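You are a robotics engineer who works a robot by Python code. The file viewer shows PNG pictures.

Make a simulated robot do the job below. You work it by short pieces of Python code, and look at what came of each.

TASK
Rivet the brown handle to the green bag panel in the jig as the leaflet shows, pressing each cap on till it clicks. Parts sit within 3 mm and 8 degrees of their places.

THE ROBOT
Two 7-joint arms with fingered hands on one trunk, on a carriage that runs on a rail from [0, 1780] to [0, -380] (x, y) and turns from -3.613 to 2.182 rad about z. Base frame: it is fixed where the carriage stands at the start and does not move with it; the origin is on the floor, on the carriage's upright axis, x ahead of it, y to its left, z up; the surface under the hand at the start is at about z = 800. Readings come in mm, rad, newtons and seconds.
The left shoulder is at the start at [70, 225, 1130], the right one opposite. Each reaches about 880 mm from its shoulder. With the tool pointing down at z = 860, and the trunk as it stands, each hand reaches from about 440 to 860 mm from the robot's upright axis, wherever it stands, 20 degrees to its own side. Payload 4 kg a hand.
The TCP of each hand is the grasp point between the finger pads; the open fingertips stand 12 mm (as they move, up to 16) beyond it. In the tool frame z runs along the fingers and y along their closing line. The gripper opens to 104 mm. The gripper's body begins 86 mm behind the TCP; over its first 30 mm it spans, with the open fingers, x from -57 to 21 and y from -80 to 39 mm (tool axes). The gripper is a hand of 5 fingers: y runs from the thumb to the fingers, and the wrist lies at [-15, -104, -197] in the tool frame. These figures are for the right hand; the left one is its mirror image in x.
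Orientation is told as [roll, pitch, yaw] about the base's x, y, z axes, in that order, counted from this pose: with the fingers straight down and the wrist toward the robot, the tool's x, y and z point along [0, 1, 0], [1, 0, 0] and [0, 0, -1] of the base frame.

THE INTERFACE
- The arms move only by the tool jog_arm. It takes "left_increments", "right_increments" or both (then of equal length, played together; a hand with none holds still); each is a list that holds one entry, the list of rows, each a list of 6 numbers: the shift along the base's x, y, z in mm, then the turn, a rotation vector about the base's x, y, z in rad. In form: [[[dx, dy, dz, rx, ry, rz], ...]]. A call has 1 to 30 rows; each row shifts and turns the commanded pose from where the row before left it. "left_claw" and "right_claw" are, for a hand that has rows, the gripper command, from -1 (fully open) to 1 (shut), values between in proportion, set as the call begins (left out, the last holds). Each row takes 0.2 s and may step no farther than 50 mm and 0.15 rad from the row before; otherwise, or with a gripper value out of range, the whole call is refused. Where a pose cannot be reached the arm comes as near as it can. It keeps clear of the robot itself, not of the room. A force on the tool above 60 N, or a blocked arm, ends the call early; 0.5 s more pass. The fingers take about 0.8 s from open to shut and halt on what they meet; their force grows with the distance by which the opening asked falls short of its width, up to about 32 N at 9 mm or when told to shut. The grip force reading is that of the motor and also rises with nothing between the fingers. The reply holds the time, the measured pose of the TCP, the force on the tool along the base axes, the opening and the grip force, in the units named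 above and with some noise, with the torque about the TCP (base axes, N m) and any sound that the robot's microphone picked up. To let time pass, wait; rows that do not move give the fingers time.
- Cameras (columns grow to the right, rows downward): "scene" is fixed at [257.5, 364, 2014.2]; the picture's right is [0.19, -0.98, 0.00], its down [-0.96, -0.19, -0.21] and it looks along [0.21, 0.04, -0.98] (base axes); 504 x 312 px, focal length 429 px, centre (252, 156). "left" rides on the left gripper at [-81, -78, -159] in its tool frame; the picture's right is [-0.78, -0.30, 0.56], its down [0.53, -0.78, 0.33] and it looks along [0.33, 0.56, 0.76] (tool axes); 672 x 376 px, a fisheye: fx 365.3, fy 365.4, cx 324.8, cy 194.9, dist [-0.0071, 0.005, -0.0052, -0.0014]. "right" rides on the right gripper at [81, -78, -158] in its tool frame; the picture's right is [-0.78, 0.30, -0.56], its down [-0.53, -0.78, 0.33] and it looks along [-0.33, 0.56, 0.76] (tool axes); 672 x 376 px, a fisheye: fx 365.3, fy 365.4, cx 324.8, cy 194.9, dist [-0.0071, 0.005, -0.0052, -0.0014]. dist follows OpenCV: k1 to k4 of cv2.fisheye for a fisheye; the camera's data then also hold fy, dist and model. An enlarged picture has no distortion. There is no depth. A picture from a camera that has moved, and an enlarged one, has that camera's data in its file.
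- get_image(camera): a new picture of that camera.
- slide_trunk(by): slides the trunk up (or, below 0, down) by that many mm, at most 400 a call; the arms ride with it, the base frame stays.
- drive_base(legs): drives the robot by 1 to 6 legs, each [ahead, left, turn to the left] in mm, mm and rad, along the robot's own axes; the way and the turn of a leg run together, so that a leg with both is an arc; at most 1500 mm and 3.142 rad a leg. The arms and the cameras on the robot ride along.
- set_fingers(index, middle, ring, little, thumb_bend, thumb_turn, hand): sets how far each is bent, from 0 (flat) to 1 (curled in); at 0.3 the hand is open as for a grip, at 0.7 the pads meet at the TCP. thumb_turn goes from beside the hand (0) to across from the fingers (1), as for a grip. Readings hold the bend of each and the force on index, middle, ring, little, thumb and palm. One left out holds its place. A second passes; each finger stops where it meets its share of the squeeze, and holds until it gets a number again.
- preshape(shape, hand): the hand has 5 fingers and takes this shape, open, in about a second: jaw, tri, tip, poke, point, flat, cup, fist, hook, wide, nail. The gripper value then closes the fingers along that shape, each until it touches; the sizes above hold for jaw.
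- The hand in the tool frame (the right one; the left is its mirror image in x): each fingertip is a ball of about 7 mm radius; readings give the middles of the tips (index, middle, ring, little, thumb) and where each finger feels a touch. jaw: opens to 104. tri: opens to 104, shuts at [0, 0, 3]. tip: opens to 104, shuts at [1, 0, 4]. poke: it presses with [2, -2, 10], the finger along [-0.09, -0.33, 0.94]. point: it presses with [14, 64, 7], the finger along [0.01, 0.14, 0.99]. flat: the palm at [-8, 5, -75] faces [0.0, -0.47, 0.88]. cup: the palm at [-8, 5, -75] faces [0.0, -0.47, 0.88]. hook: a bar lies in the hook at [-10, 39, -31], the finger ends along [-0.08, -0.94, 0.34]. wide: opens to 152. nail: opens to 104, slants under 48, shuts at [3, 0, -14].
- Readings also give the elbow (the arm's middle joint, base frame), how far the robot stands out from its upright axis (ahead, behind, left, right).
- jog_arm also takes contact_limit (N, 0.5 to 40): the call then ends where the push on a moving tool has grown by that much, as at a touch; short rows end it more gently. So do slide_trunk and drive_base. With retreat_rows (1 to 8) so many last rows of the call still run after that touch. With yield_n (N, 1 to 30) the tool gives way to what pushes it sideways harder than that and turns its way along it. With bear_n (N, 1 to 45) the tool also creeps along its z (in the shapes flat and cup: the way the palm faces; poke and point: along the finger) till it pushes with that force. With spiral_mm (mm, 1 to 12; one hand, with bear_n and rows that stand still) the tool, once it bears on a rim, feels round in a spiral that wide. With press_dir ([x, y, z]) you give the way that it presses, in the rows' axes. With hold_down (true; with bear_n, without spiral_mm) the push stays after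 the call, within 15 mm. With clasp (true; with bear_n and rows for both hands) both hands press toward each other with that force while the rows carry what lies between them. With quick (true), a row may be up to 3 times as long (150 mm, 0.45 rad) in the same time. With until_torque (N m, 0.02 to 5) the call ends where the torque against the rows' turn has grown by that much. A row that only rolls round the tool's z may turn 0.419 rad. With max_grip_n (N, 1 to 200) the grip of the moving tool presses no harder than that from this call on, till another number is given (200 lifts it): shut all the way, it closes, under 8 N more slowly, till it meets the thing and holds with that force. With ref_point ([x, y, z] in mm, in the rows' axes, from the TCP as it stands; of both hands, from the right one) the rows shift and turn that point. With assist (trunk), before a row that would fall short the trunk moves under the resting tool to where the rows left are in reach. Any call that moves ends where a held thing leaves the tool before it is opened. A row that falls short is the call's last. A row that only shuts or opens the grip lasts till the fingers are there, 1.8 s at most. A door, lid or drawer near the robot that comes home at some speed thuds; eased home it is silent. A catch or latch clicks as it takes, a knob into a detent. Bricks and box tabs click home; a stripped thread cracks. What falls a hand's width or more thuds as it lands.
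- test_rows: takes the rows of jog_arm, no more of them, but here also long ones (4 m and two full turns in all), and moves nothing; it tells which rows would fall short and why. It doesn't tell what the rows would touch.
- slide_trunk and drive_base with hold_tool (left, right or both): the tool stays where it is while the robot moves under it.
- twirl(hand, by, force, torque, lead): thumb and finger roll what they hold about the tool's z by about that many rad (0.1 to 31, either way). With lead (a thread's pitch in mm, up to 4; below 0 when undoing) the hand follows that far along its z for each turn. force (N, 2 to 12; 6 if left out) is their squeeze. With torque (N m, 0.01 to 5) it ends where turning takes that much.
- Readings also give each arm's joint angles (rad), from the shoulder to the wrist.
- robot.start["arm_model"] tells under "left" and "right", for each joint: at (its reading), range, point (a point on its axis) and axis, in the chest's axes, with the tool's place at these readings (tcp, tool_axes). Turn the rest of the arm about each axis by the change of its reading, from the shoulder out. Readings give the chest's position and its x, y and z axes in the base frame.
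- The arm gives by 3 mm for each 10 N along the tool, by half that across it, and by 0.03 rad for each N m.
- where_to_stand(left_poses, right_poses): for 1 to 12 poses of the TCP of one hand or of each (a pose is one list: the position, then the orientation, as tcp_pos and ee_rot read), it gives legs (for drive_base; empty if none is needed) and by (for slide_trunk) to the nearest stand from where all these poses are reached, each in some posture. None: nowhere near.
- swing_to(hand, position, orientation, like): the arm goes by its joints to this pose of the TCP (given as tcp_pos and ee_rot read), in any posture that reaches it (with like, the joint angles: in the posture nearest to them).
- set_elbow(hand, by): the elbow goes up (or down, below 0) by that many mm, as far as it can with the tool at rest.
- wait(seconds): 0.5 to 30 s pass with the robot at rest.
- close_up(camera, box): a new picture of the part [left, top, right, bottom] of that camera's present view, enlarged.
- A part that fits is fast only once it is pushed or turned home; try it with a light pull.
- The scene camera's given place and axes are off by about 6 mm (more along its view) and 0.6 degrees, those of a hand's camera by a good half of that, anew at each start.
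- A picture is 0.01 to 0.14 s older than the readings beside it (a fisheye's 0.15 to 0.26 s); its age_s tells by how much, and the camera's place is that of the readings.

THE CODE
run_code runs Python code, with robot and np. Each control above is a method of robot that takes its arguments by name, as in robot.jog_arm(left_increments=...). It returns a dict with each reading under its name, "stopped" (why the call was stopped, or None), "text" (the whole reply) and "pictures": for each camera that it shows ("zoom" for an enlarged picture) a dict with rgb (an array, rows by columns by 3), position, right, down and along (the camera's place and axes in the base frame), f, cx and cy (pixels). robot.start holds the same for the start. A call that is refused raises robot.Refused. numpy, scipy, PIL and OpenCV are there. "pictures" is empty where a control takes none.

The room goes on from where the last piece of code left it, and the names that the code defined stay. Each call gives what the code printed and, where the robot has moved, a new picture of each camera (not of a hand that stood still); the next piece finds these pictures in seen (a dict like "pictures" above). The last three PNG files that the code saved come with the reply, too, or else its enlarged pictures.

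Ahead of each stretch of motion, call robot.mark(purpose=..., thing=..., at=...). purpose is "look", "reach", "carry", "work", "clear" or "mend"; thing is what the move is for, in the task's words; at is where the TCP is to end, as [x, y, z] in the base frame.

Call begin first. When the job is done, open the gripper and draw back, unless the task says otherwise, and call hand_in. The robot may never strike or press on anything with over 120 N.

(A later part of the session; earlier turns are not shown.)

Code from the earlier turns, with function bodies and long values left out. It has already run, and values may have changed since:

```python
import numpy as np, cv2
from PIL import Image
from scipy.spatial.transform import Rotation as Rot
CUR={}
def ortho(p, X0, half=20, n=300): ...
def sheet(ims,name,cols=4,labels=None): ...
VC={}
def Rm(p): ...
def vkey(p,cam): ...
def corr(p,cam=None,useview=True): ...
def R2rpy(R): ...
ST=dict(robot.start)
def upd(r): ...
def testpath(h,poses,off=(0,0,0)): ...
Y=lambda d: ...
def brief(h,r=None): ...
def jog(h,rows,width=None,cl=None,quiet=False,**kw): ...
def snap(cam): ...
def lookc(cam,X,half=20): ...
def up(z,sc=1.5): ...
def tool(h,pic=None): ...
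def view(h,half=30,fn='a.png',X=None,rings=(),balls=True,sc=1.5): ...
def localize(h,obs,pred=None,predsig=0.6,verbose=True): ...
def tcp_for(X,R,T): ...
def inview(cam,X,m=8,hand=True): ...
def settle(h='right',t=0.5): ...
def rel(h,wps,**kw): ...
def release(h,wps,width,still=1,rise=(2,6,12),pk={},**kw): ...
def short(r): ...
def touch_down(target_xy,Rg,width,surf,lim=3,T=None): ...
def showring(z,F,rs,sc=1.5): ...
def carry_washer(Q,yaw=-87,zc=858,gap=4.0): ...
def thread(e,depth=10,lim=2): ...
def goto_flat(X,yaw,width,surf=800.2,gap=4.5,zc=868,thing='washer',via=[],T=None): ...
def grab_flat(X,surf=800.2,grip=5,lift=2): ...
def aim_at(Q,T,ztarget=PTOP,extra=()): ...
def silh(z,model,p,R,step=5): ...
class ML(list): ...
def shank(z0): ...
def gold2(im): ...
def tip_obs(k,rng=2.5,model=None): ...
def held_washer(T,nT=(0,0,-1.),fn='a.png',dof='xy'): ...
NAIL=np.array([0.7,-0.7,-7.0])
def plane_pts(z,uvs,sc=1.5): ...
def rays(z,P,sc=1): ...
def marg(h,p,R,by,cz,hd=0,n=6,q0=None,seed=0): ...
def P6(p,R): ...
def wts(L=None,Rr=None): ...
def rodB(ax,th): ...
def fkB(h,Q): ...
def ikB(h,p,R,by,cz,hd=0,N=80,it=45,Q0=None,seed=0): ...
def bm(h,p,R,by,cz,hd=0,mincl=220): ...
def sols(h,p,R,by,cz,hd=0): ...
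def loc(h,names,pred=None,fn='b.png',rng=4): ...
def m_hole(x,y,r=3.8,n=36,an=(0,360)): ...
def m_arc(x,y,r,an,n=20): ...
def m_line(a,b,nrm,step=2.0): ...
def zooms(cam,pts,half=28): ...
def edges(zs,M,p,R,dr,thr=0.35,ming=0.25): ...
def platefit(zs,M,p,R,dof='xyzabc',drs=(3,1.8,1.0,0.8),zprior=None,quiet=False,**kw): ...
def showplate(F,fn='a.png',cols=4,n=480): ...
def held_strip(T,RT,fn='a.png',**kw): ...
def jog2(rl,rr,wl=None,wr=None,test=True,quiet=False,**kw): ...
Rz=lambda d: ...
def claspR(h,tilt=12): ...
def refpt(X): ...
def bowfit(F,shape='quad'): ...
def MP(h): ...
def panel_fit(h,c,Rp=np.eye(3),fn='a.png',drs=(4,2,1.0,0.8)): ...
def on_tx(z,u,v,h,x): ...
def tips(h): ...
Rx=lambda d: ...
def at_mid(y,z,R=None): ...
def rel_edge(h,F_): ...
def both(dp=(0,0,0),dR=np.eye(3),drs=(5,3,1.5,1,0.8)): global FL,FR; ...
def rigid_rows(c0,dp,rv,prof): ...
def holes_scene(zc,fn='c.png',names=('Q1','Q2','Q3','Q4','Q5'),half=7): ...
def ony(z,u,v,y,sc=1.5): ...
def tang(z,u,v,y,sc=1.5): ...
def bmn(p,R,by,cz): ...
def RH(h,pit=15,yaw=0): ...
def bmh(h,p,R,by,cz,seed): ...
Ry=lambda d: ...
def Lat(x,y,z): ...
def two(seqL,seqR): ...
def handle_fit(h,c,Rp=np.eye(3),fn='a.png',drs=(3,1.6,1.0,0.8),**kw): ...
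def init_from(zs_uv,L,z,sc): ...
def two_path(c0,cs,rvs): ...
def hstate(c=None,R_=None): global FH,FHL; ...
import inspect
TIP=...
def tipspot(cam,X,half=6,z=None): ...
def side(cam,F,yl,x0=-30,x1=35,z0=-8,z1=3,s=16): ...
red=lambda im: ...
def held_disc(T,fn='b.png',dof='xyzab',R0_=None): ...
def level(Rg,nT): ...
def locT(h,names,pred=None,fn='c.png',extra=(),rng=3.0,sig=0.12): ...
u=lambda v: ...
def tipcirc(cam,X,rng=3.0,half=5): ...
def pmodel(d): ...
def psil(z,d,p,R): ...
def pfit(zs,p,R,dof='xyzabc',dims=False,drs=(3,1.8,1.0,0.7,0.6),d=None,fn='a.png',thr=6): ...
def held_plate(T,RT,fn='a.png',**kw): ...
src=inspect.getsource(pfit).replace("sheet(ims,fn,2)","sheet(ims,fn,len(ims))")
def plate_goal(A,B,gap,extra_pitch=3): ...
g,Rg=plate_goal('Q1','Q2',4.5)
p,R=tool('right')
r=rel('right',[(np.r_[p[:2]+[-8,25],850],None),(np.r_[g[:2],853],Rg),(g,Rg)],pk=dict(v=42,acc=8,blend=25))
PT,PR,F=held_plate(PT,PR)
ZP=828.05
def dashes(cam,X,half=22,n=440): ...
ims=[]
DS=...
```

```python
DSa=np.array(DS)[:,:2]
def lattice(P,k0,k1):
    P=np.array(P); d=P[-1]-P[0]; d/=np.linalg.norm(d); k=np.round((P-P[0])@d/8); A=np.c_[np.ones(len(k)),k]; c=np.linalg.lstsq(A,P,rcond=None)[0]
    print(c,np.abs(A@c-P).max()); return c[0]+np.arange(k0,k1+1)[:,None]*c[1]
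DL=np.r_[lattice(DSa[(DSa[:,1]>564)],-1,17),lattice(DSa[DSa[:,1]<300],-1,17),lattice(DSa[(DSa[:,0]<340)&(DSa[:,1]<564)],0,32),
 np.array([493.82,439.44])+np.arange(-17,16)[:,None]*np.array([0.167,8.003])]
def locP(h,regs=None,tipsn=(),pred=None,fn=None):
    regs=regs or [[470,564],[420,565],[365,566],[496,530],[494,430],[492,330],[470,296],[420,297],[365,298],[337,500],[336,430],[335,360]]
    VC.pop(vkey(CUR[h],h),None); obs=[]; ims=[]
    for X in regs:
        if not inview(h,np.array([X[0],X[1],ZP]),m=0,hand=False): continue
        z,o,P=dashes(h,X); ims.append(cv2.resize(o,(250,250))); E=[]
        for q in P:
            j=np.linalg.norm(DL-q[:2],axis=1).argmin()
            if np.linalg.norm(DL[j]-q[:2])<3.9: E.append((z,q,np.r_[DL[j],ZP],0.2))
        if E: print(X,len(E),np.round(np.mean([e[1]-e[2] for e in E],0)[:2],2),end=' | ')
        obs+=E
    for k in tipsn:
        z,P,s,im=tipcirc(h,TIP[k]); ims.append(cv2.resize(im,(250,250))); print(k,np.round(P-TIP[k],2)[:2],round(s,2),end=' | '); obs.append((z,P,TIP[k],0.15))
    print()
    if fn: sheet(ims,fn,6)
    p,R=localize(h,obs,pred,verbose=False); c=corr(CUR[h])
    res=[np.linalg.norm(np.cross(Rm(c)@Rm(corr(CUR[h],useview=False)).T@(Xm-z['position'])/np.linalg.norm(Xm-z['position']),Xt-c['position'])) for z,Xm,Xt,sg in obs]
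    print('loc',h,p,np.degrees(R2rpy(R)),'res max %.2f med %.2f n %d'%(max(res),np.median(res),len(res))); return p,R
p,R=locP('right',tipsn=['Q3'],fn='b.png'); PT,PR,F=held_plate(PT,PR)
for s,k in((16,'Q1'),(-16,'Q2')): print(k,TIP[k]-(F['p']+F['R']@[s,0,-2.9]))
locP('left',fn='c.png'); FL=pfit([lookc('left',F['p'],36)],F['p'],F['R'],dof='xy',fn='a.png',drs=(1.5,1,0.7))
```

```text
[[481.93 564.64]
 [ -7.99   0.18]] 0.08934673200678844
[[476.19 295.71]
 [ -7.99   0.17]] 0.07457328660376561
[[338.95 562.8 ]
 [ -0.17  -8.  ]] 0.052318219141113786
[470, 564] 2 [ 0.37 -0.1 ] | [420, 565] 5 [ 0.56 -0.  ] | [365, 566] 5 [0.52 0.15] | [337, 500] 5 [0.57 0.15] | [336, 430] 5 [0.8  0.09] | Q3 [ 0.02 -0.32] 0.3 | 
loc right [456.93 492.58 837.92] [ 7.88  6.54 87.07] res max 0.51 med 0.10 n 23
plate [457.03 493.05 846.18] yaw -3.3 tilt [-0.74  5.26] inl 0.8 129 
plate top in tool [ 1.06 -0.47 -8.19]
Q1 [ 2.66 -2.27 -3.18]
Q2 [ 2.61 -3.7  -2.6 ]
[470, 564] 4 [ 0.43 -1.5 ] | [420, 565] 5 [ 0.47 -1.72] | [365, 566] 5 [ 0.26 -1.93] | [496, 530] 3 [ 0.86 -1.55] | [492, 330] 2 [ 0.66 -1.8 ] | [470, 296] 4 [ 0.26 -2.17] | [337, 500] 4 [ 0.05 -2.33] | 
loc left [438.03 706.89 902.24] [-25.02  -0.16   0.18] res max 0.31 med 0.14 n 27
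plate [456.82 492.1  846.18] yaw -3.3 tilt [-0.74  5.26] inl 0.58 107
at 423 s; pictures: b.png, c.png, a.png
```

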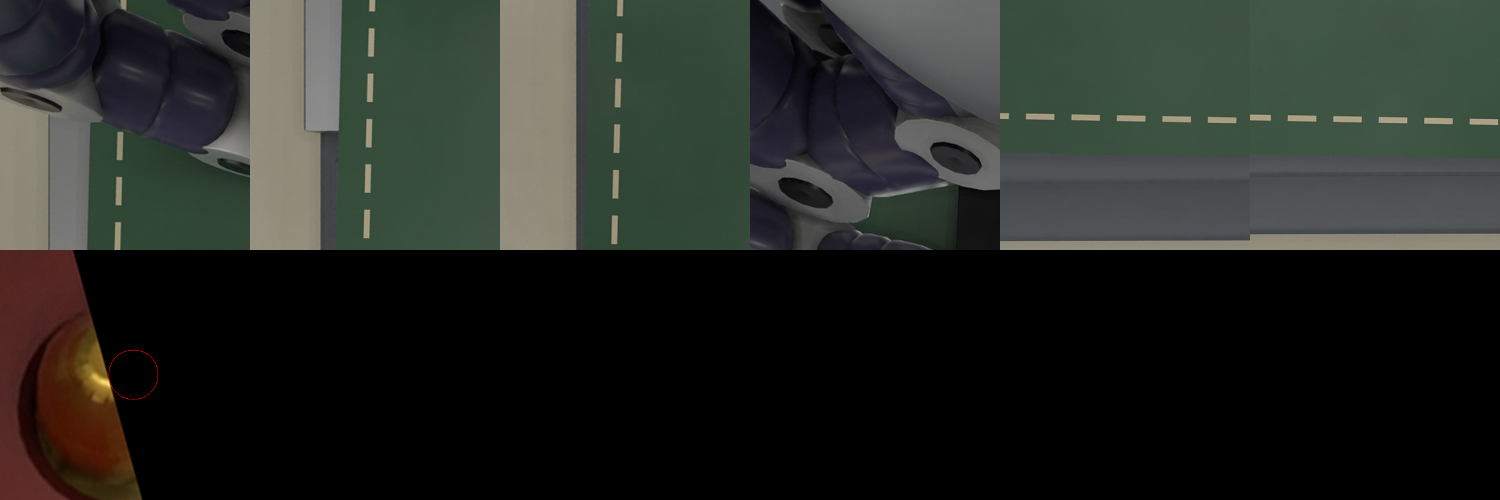

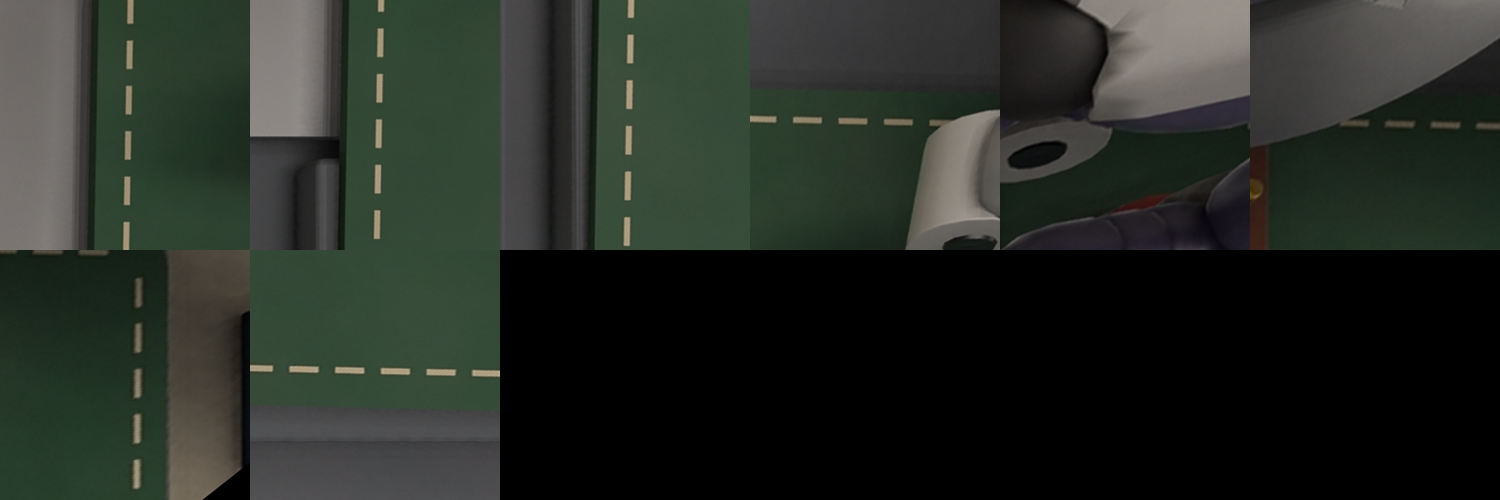

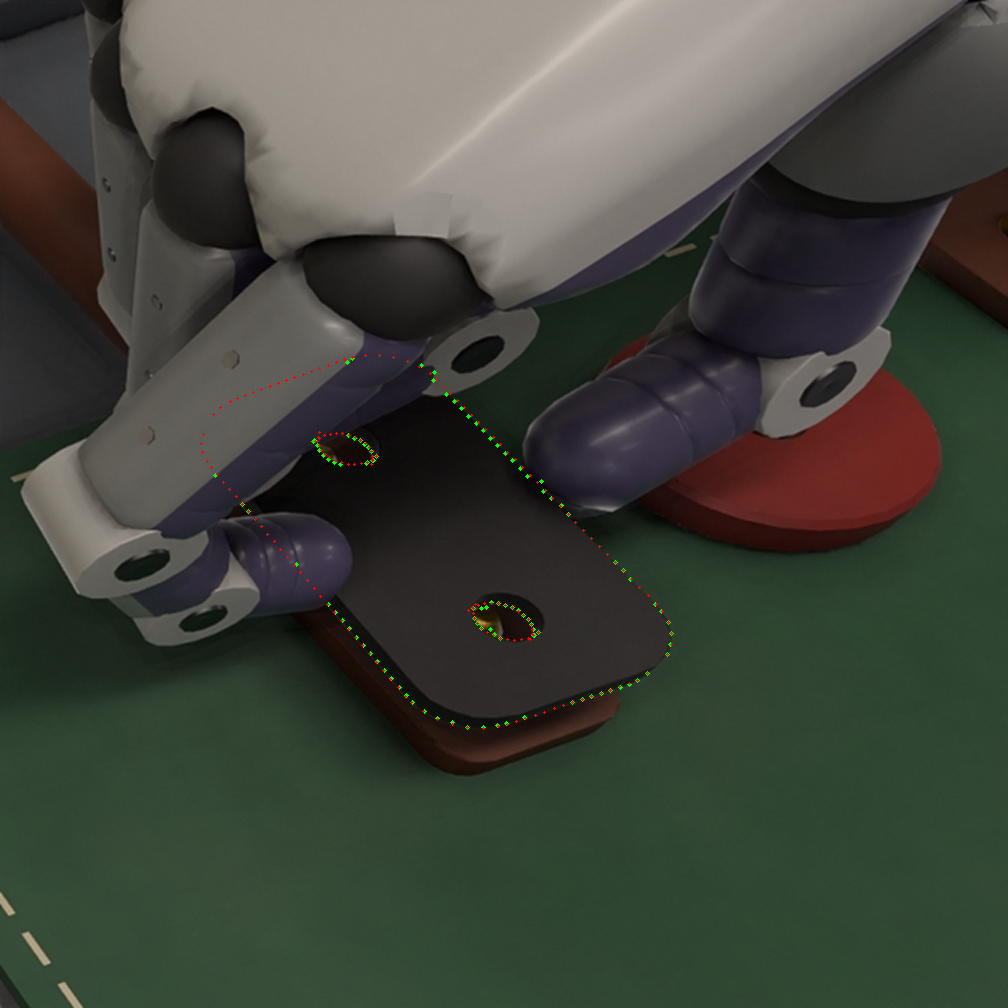

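```python
p,R=tool('right'); c=np.array([456.8,492.75,846.6])
rows=[[1.45,-1.4,0,0,0,np.radians(1.3)]]*2+[[0,0,-1.0,0,0,0]]+[[0,0,-1.9,0,0,0]]*5
robot.mark(purpose='carry',thing='black plate',at=[float(x) for x in p+[2.9,-2.8,-10.5]])
r=jog('right',rows,contact_limit=2,ref_point=[float(x) for x in c-p]); settle(); snap('left')
p,R=locP('right'); PT,PR,F=held_plate(PT,PR)
view('left',half=40,fn='c.png',X=[460,480,838],balls=False)
```

```text
right t 425.2 p [460.9, 488.7, 829.6] rpy [0.136, 0.112, 1.565] F [0.3, -0.3, 0.0] w 25.6 g 4.4 ff [10.0, 0.0, 0.0, 0.1, 5.7, 0.0] idx [  1.9  19.  -13. ] th [  1.8 -22.5 -15.8] stop None
   > right_touch: [[1.1, 14.5, -8.6], -, -, -, [-1.7, -16.2, -8.1]]
   > right joints allow a turn about the tool's z of: [0.349, -1.396]
[470, 564] 2 [1.15 0.75] | [420, 565] 5 [1.   0.89] | [365, 566] 5 [0.66 1.06] | [337, 500] 5 [0.53 0.65] | [336, 430] 5 [0.52 0.27] | 
loc right [459.35 489.26 828.93] [ 7.81  6.4  89.64] res max 0.10 med 0.03 n 22
plate [459.12 489.71 839.22] yaw 1.2 tilt [-3.67  7.37] inl 0.49 115 
plate top in tool [  1.62  -0.7  -10.15]
at 426 s; pictures: scene, right, a.png, c.png
```

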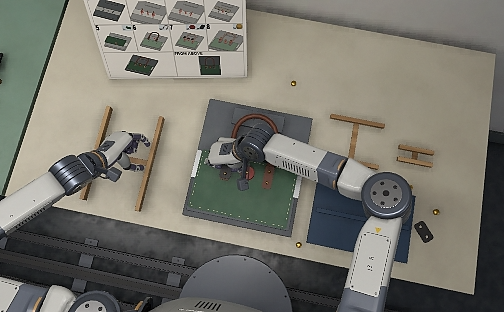

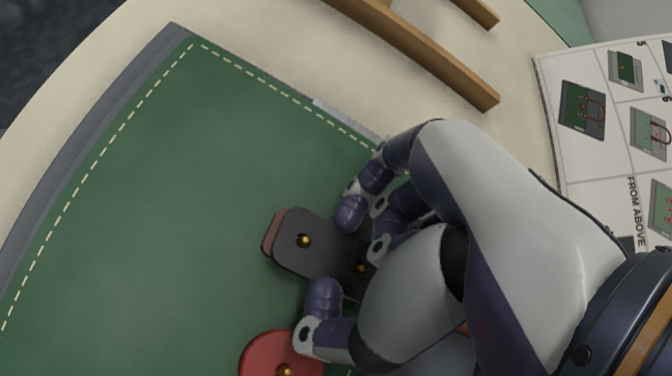

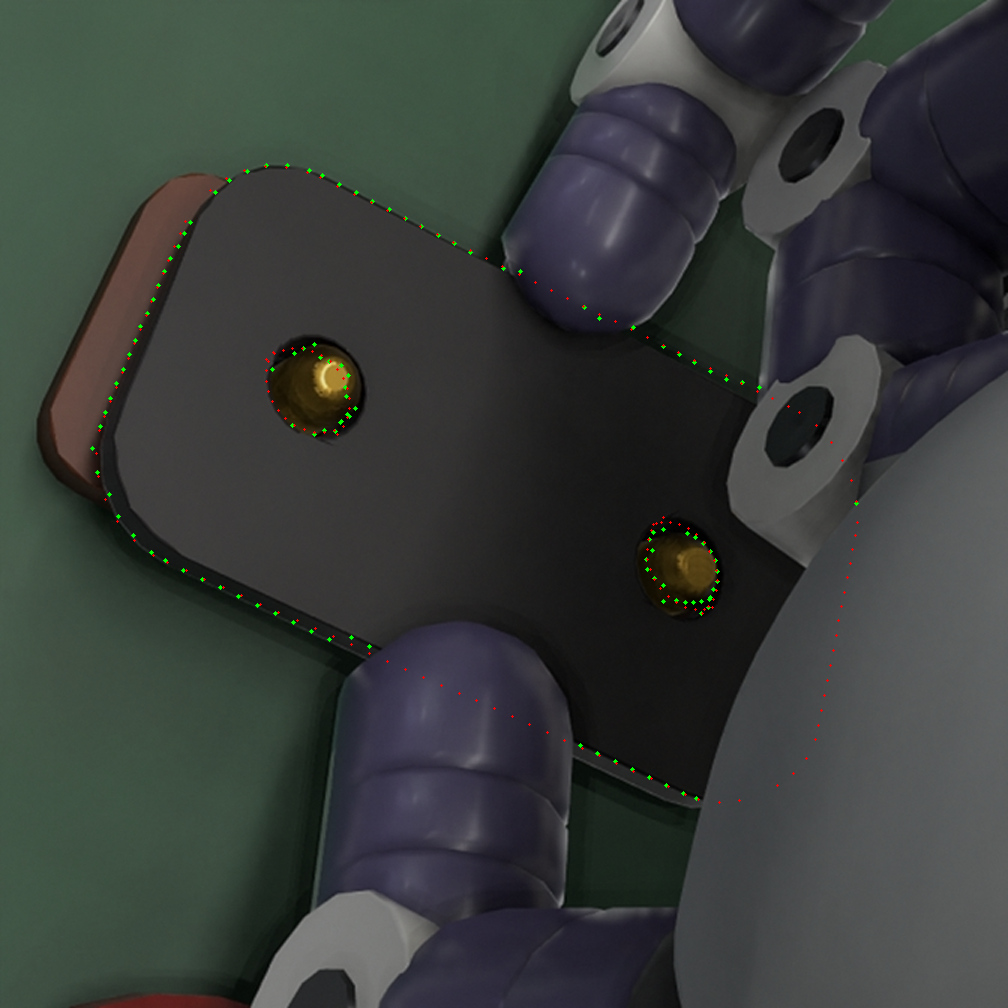

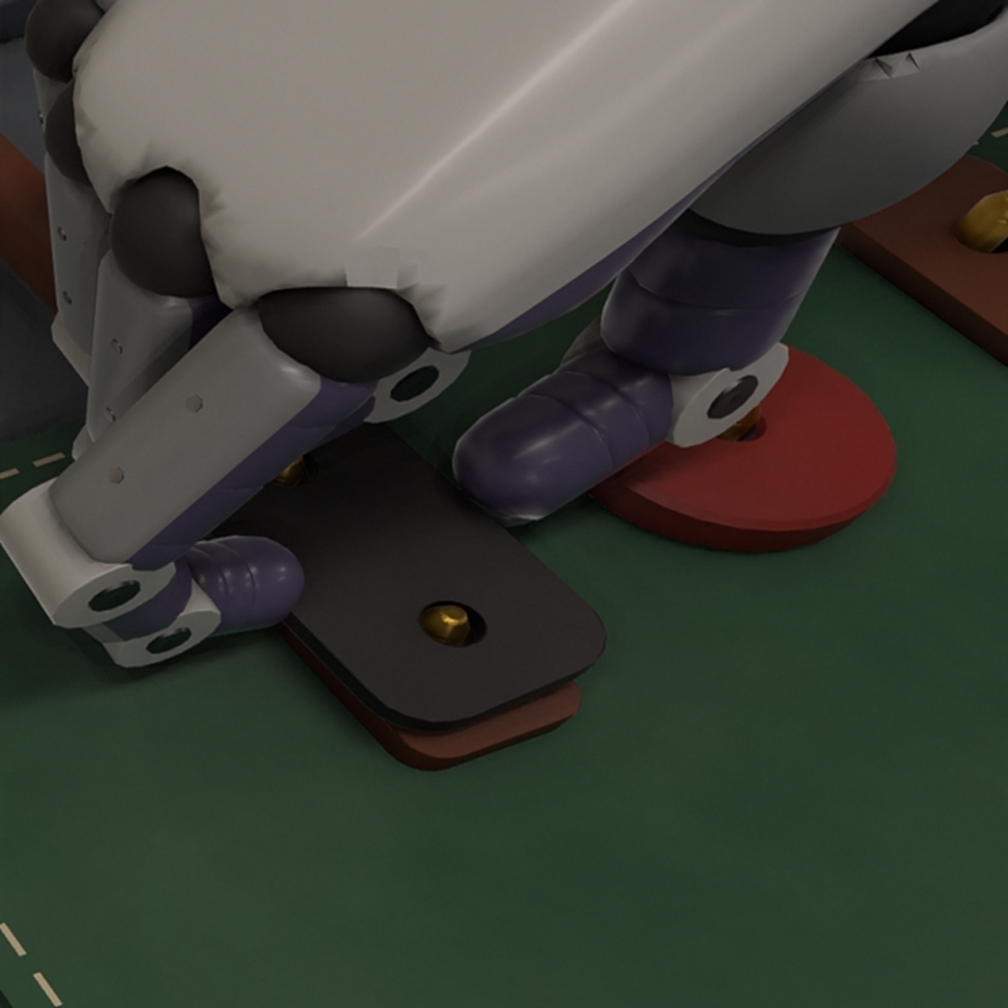

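```python
locP('left'); zl=lookc('left',[460,480,838],40)
for nm,(u,v),x in(('DIP',(168,640),8),('PIP',(113,595),9),('IP',(735,397),10),('DIP rim',(150,667),8),('IP rim',(700,445),10),('mid DIP',(415,383),-2)): print(nm,on_tx(zl,u/1.5,v/1.5,'right',x))
print(ST['right_fingertips'])
zs=lookc('scene',[400,-85,803],50); F2s=pfit([zs],[399.6,-85.1,803],Rz(41),dof='xyc',fn='a.png',thr=3)
for yaw in(131,-49):
    g=tcp_for([399.6,-85.1,808],Y(yaw),NAIL); print(yaw,short(testpath('right',[([459,489,866],Y(90)),([430,200,866],Y((90+yaw)/2)),(np.r_[g[:2],866],Y(yaw)),(g-[0,0,8],Y(yaw))])),bm('right',g,Y(yaw),397,1193)[:2])
```

```text
[470, 564] 4 [ 0.5 -2. ] | [420, 565] 5 [ 0.49 -2.1 ] | [365, 566] 5 [ 0.26 -2.25] | [496, 530] 4 [ 0.95 -2.12] | [492, 330] 4 [ 0.64 -2.46] | [470, 296] 5 [ 0.19 -2.73] | [337, 500] 4 [ 0.04 -2.56] | 
loc left [438.04 707.34 902.12] [-25.03  -0.11   0.21] res max 0.30 med 0.13 n 31
DIP [  8.    35.92 -19.5 ]
PIP [  9.    48.5  -38.86]
IP [ 10.   -40.97 -26.55]
DIP rim [  8.    37.45 -14.  ]
IP rim [ 10.   -40.07 -17.57]
mid DIP [ -2.    -1.54 -41.65]
[[1.9, 19.0, -13.0], [-9.2, -2.6, -57.4], [-25.4, -5.2, -64.7], [-37.6, -6.1, -69.3], [1.8, -22.5, -15.8]]
plate [399.49 -85.4  803.  ] yaw 40.4 tilt [0. 0.] inl 0.51 176 
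131 every row is in reach (np.float64(0.4784792782796652), array([ 1.27,  1.22, -1.77,  1.25, -1.03,  1.53,  0.75]))
-49 every row is in reach (np.float64(0.43294090504271), array([ 0.43,  1.53, -1.08,  2.08,  0.45, -1.12,  1.87]))
at 426 s; pictures: scene, a.png
```

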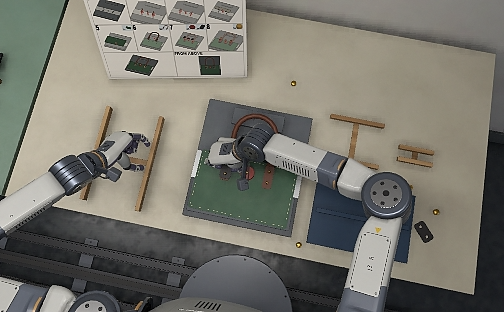

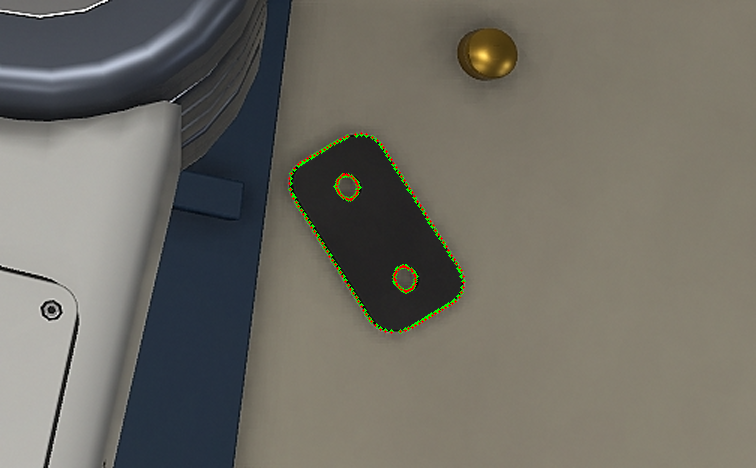

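```python
r=jog('right',[[0,0,-1.0,0,0,0]]*2,contact_limit=2); snap('right')
robot.mark(purpose='clear',thing='black plate',at=[459,489,862])
p,R=tool('right'); Rg=Y(130.4); X=np.array([399.5,-85.4,812])+Rg[:,0]*3; g=tcp_for(X,Rg,NAIL); print(g)
robot.mark(purpose='reach',thing='black plate',at=[float(x) for x in g-[0,0,12]])
r=release('right',[(np.r_[p[:2],864],None),(np.r_[g[:2],862],Rg),(g,Rg)],35,still=2,rise=(3,8,12),pk=dict(v=48,acc=13,blend=26))
snap('left'); view('left',half=45,fn='c.png',X=[459,460,835],balls=False)
view('right',half=55,fn='b.png',X=[399.5,-80,805])
zP=lookc('right',[399.5,-85.4,803],36); F2=pfit([zP],[399.5,-85.4,803],Rz(40.4))
```

```text
right t 426.7 p [461.2, 489.2, 828.3] rpy [0.136, 0.112, 1.565] F [0.1, 1.1, 0.0] w 25.7 g 5.3 ff [9.2, 0.1, 0.1, 0.1, 4.4, 0.0] idx [  1.9  19.  -13. ] th [  1.8 -22.5 -15.8] stop None
   > right_touch: [[1.3, 15.5, -9.7], -, -, -, [-2.5, -16.5, -7.1]]
   > right joints allow a turn about the tool's z of: [0.349, -1.396]
[397.29 -86.36 805.  ]
right t 432.4 p [398.1, -88.3, 803.8] rpy [0.002, -0.001, 2.277] F [0.3, 1.0, -1.4] w 34.5 g 0.0 ff [0.1, 0.0, 0.0, 0.1, 0.0, 0.0] idx [  2.1  25.  -13.2] th [  2.3 -25.9 -14.8] stop None
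   > right joints allow a turn about the tool's z of: [1.745, -1.047]
  cam-tool [397.24 -87.29 802.23] [   3.54    2.4  2276.54]
plate [400.27 -85.41 801.17] yaw 40.5 tilt [0.03 0.03] inl 0.85 137
at 433 s; pictures: scene, right, c.png, b.png, a.png
```

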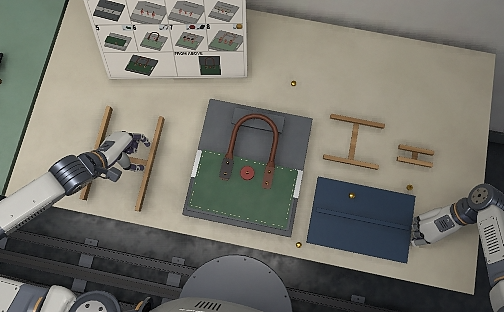

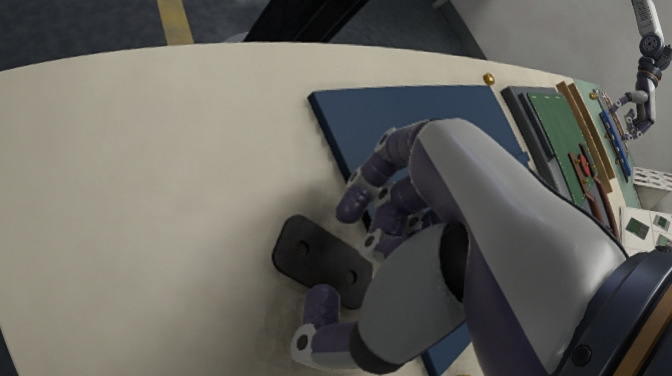

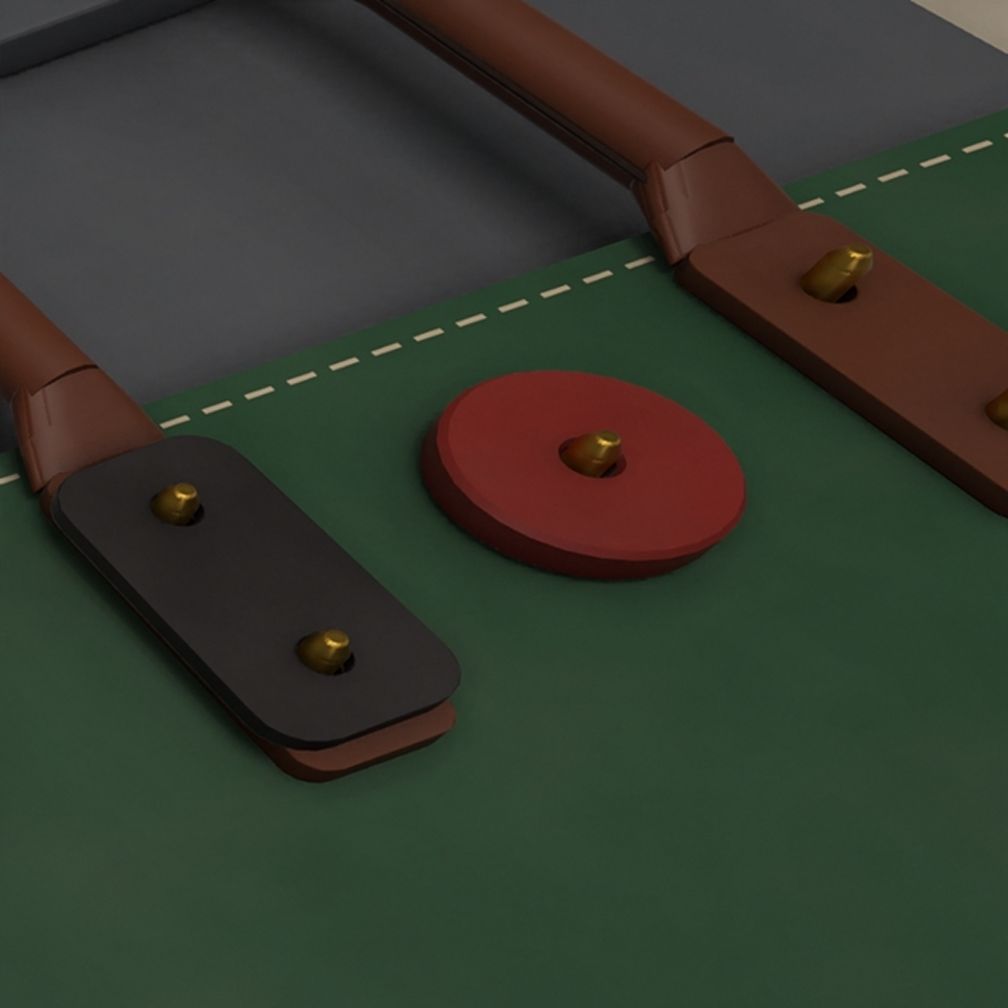

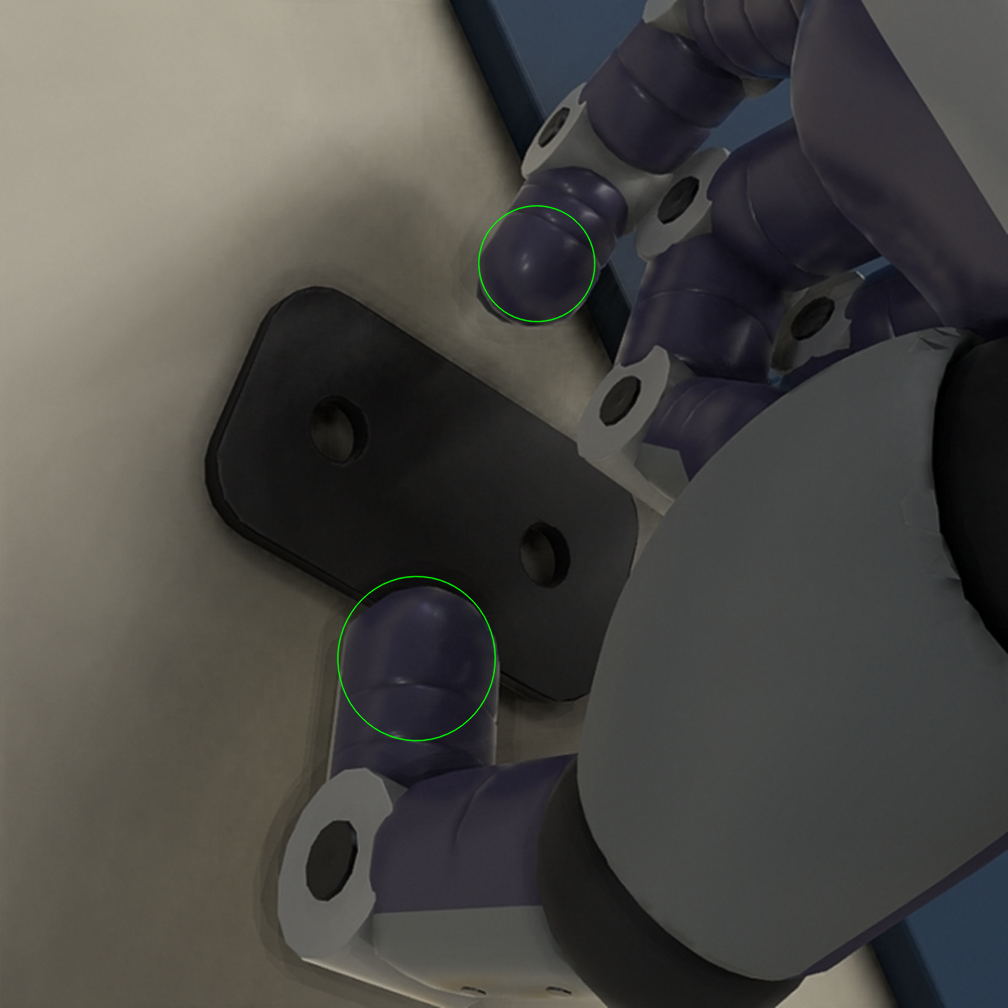

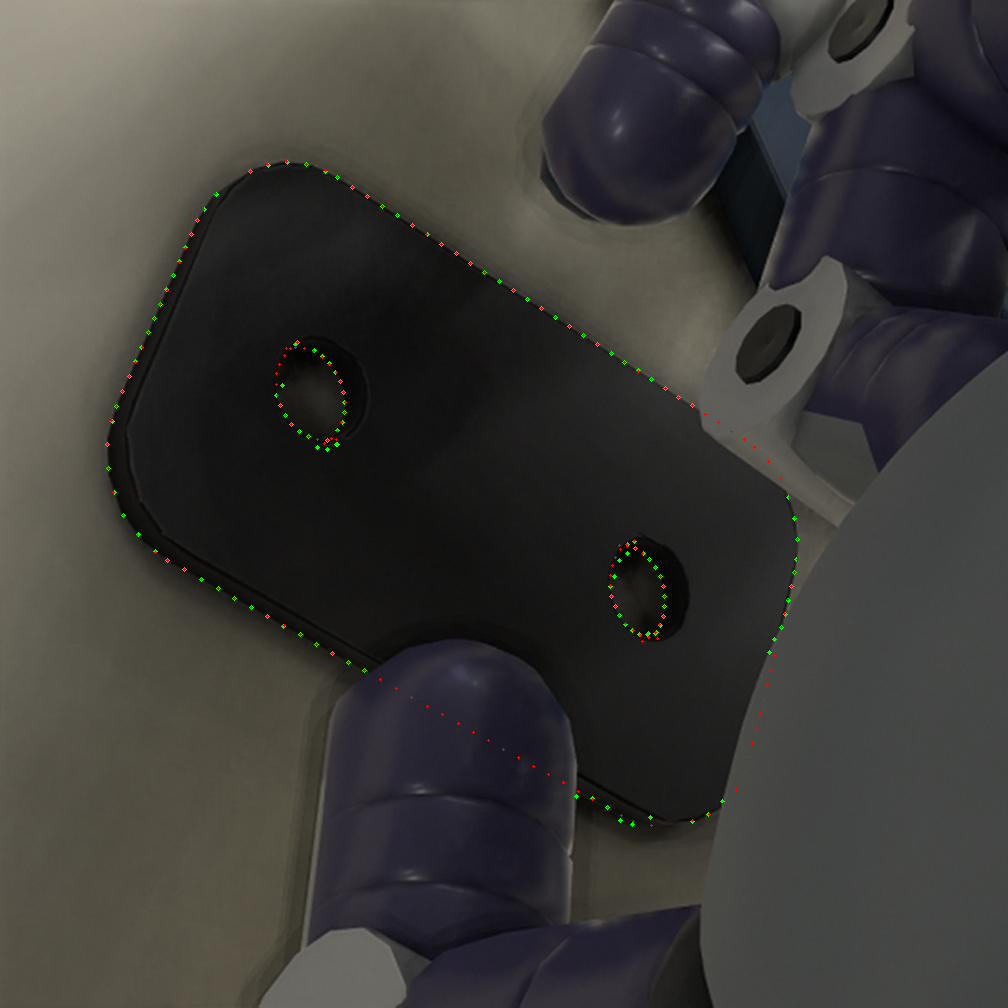

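```python
p,R=tool('right'); X=F2['p']+R[:,0]*2.0-R[:,1]*0.3; print(X-(p+R@np.array(NAIL)))
grab_flat(X,surf=798.3,grip=5,lift=2)
p,R=tool('right'); PT,PR,F=held_plate(np.array([-1.2,-0.5,-9.0]),Y(130.4).T@F2['R'])
```

```text
[ 1.77  1.31 -8.05]
right t 435.2 p [400.1, -85.1, 793.8] rpy [0.002, -0.001, 2.277] F [0.2, -0.8, -0.4] w 34.5 g 0.2 ff [0.6, 0.1, 0.0, 0.0, 0.0, 0.0] idx [  1.7  24.5 -14.4] th [  2.3 -25.9 -14.8] stop stopped in row 9 (right hand): the force on the tool changed by as much as was asked; the commanded pose now lies on the row's line, as far along as the tool got
   > right_touch: [[-3.7, 43.6, -14.1], -, -, -, -]
   > right joints allow a turn about the tool's z of: [1.745, -1.047]
   > stopped in row 9 (right hand): the force on the tool changed by as much as was asked; the commanded pose now lies on the row's line, as far along as the tool got
right t 437.1 p [400.6, -85.5, 794.0] rpy [0.002, 0.001, 2.277] F [0.2, -1.4, 2.7] w 25.9 g 5.0 ff [6.1, 0.0, 0.0, 0.0, 5.9, 0.0] idx [  2.6  19.8 -13.4] th [  3.  -23.3 -13.9] stop None
   > left_mean force: [-0.17, -0.01, -0.09]
   > right_mean force: [-0.23, -0.41, 3.49]
   > right_touch: [[-0.6, 15.0, -8.0], -, -, -, [-1.0, -17.4, -6.6]]
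   > right joints allow a turn about the tool's z of: [1.745, -1.047]
right t 438.5 p [401.6, -86.2, 807.9] rpy [0.002, 0.001, 2.275] F [0.2, 0.0, -0.1] w 25.4 g 4.5 ff [4.7, 0.0, 0.0, 0.0, 4.7, 0.1] idx [  2.6  19.8 -13.4] th [  3.  -23.3 -13.9] stop None
plate [401.75 -85.6  814.48] yaw 40.3 tilt [-2.15 -1.5 ] inl 0.88 134 
plate top in tool [-0.81 -0.62 -6.9 ]
at 439 s; pictures: scene, right, a.png
```

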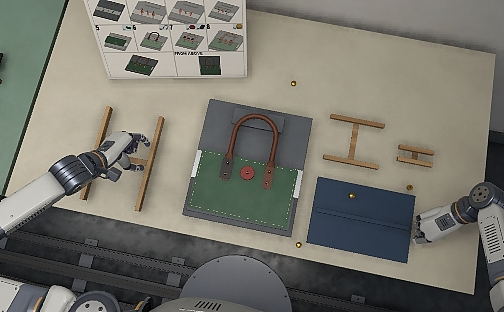

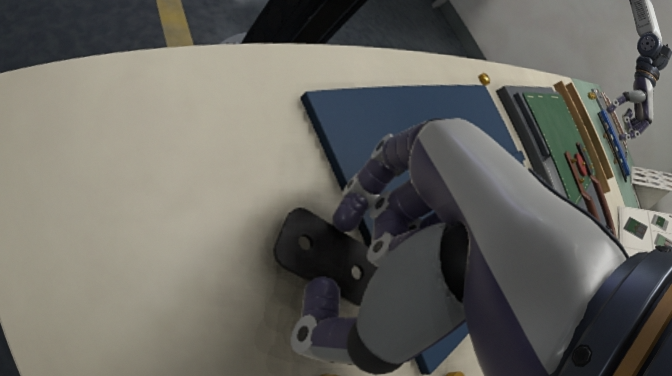

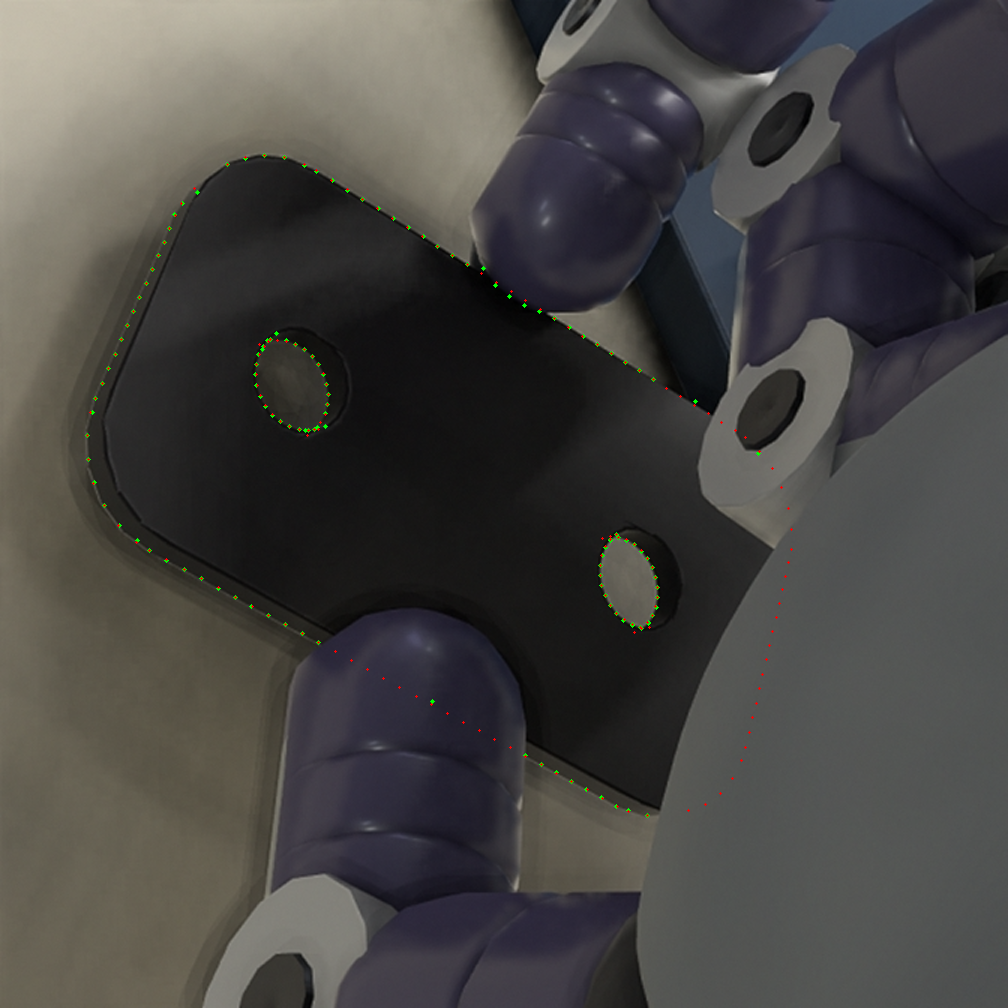

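```python
r=upd(robot.wait(seconds=0.6)); snap('right'); snap('left'); brief('right',r)
PT,PR,F=held_plate(PT,PR,fn=None); p,R=tool('right')
zi=lookc('right',p+R@[2,16,-8],8); im=np.clip(up(zi,1.5).astype(float)*2.2,0,255).astype(np.uint8); Image.fromarray(im).save('a.png')
print(inview('left',p,m=0,hand=False))
zt=lookc('right',p+R@[2,-18,-8],8); im=np.clip(up(zt,1.5).astype(float)*2.2,0,255).astype(np.uint8); Image.fromarray(im).save('b.png')
zs=lookc('scene',p+[0,0,8],30); Image.fromarray(up(zs,2)).save('c.png')
```

```text
right t 439.1 p [401.7, -86.7, 808.5] rpy [0.002, 0.001, 2.277] F [0.0, 0.2, 0.0] w 25.4 g 4.7 ff [4.8, 0.0, 0.1, 0.1, 4.7, 0.1] idx [  2.6  19.8 -13.4] th [  3.  -23.3 -13.9] stop None
   > left_mean force: [0.1, 0.23, -0.08]
   > right_mean force: [-0.18, -0.26, -0.03]
   > right_touch: [[-1.0, 15.8, -7.8], -, -, -, [-0.9, -16.3, -7.5]]
plate [401.76 -85.6  814.6 ] yaw 40.4 tilt [-2.16 -1.5 ] inl 0.85 136 
plate top in tool [-0.78 -0.74 -7.11]
False
at 439 s; pictures: scene, a.png, b.png, c.png
```

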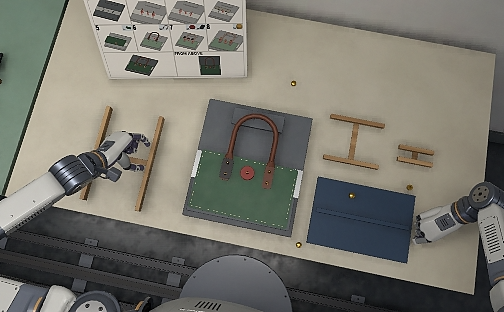

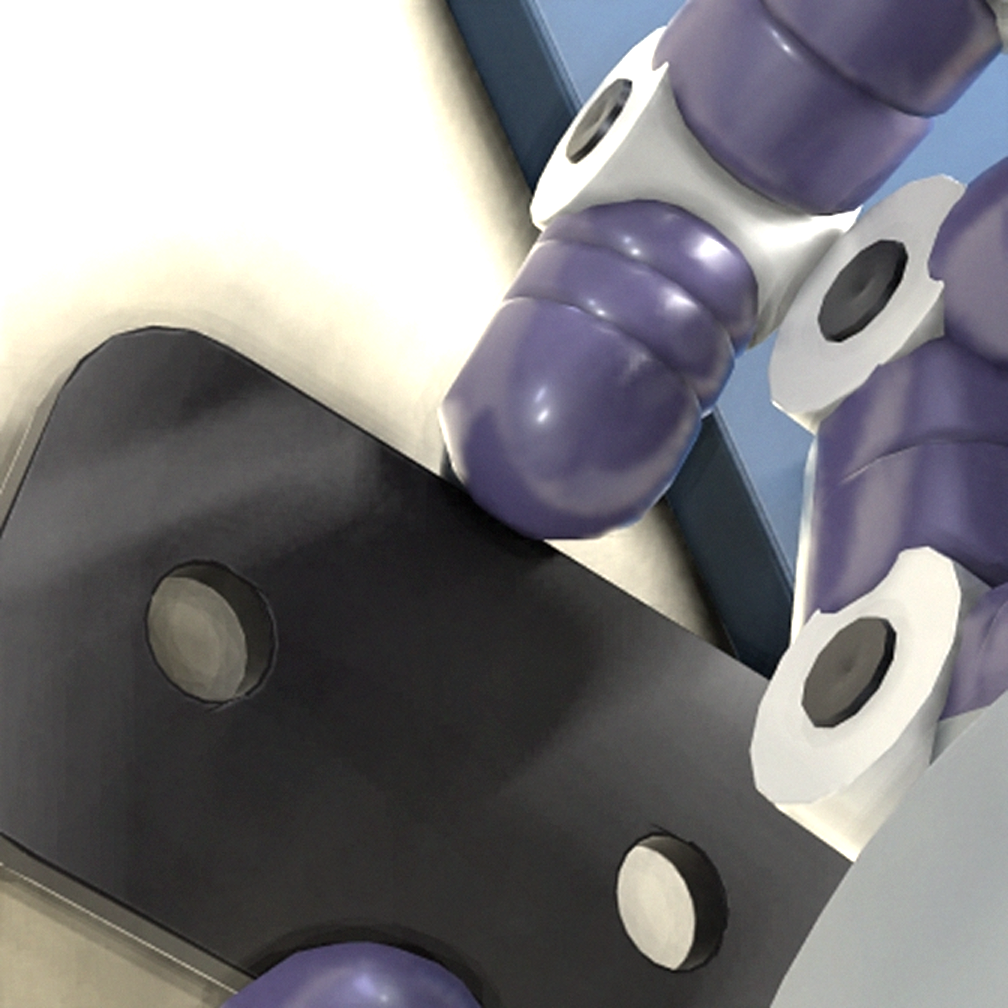

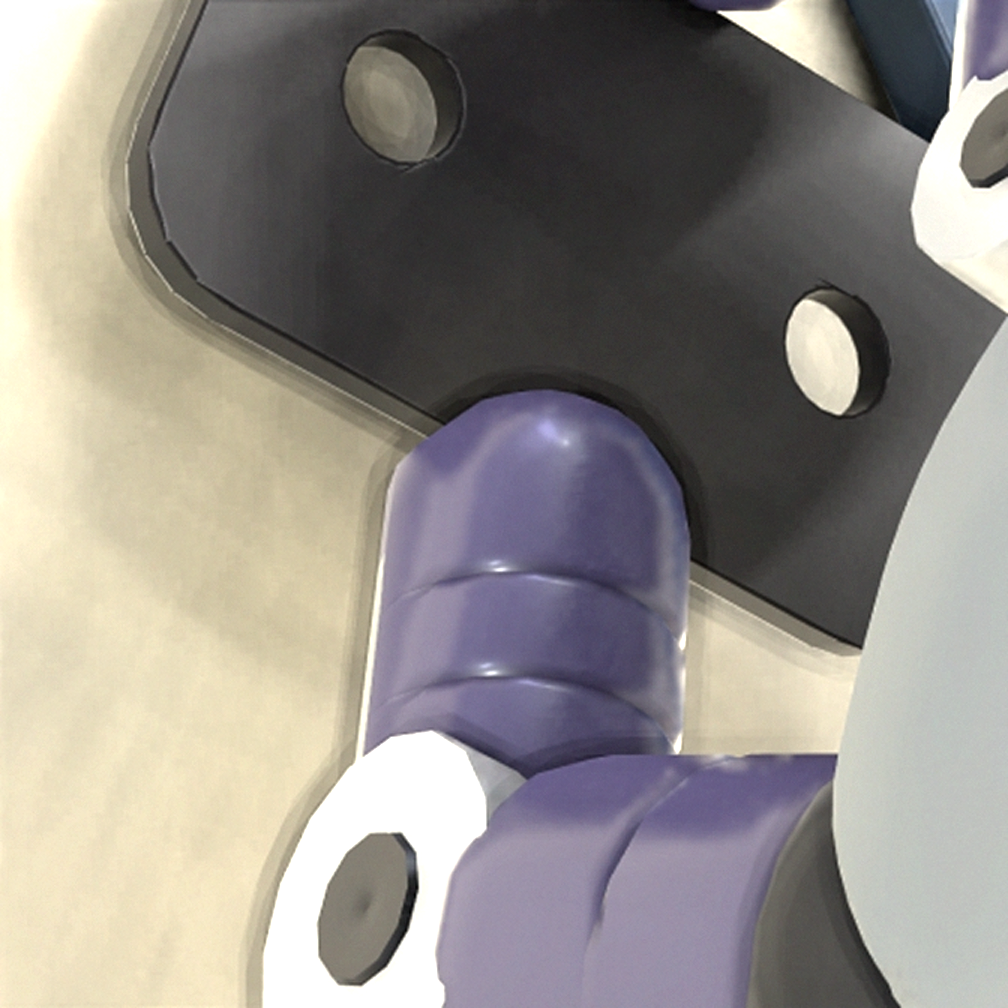

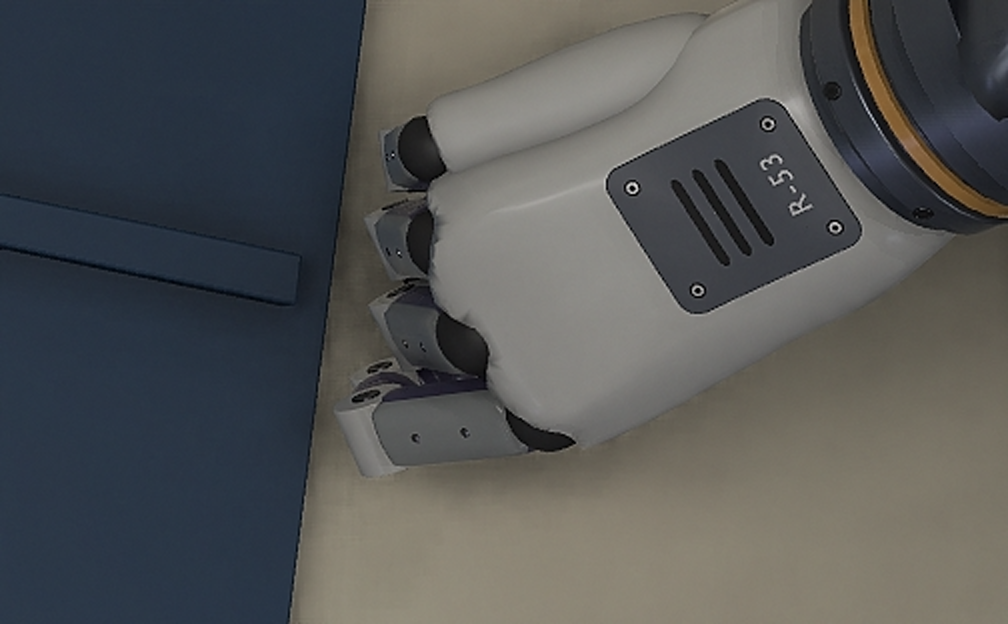

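```python
g,Rg=plate_goal('Q4','Q5',4.5,extra_pitch=0); print(g,np.degrees(R2rpy(Rg)))
p,R=tool('right')
robot.mark(purpose='carry',thing='black plate',at=[float(x) for x in g-[0,0,12]])
Rm_=Rot.from_rotvec(Rot.from_matrix(Rg@R.T).as_rotvec()*0.6).as_matrix()@R
r=rel('right',[(np.r_[p[:2]+[0,4],828],None),([432,200,832],Rm_),(np.r_[g[0]-8,g[1]-70,846],Rg),(g,Rg)],pk=dict(v=36,acc=6,blend=22))
snap('left')
p,R=locP('right',fn='b.png'); PT,PR,F=held_plate(PT,PR)
for s,k in((16,'Q4'),(-16,'Q5')): print(k,TIP[k]-(F['p']+F['R']@[s,0,-2.9]))
locP('left'); FL=pfit([lookc('left',F['p'],36)],F['p'],F['R'],dof='xy',fn='c.png',drs=(1.5,1,0.7))
```

```text
[457.53 370.66 840.74] [ 2.88 -0.09 89.36]
right t 443.3 p [457.4, 369.9, 842.4] rpy [0.047, -0.003, 1.565] F [0.4, -0.3, 0.7] w 25.5 g 4.7 ff [4.6, 0.0, 0.0, 0.0, 4.6, 0.0] idx [  2.6  19.8 -13.4] th [  3.  -23.3 -13.9] stop None
   > right_touch: [[-2.0, 15.6, -7.5], -, -, -, [-1.4, -16.9, -7.1]]
   > right joints allow a turn about the tool's z of: [0.175, -2.793]
  cam-tool [456.81 371.01 839.87] [  49.18   -3.48 1564.65]
[470, 564] 4 [ 0.18 -0.77] | [420, 565] 5 [ 0.38 -0.17] | [496, 530] 4 [ 0.36 -0.97] | [494, 430] 1 [0.38 0.  ] | [420, 297] 5 [0.54 0.67] | [365, 298] 5 [0.59 0.68] | [337, 500] 5 [0.47 0.74] | [336, 430] 5 [0.53 0.75] | [335, 360] 4 [0.5  0.72] | 
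loc right [456.22 370.42 840.27] [ 2.56 -0.29 89.67] res max 0.43 med 0.10 n 38
plate [457.26 369.62 847.14] yaw -0.6 tilt [-2.9   0.19] inl 0.89 131 
plate top in tool [-0.73 -0.75 -6.92]
Q4 [ 1.22  0.26 -4.66]
Q5 [ 1.27  0.31 -3.04]
[470, 564] 4 [ 0.5 -1.9] | [420, 565] 5 [ 0.53 -2.05] | [365, 566] 5 [ 0.32 -2.24] | [496, 530] 4 [ 0.87 -2.01] | [494, 430] 5 [ 0.69 -2.  ] | [470, 296] 1 [ 0.08 -2.65] | [337, 500] 4 [ 0.08 -2.63] | 
loc left [438.06 707.29 902.29] [-25.01  -0.14   0.16] res max 0.51 med 0.13 n 28
plate [456.94 368.14 847.14] yaw -0.6 tilt [-2.9   0.19] inl 0.6 86
at 444 s; pictures: scene, right, b.png, a.png, c.png
```

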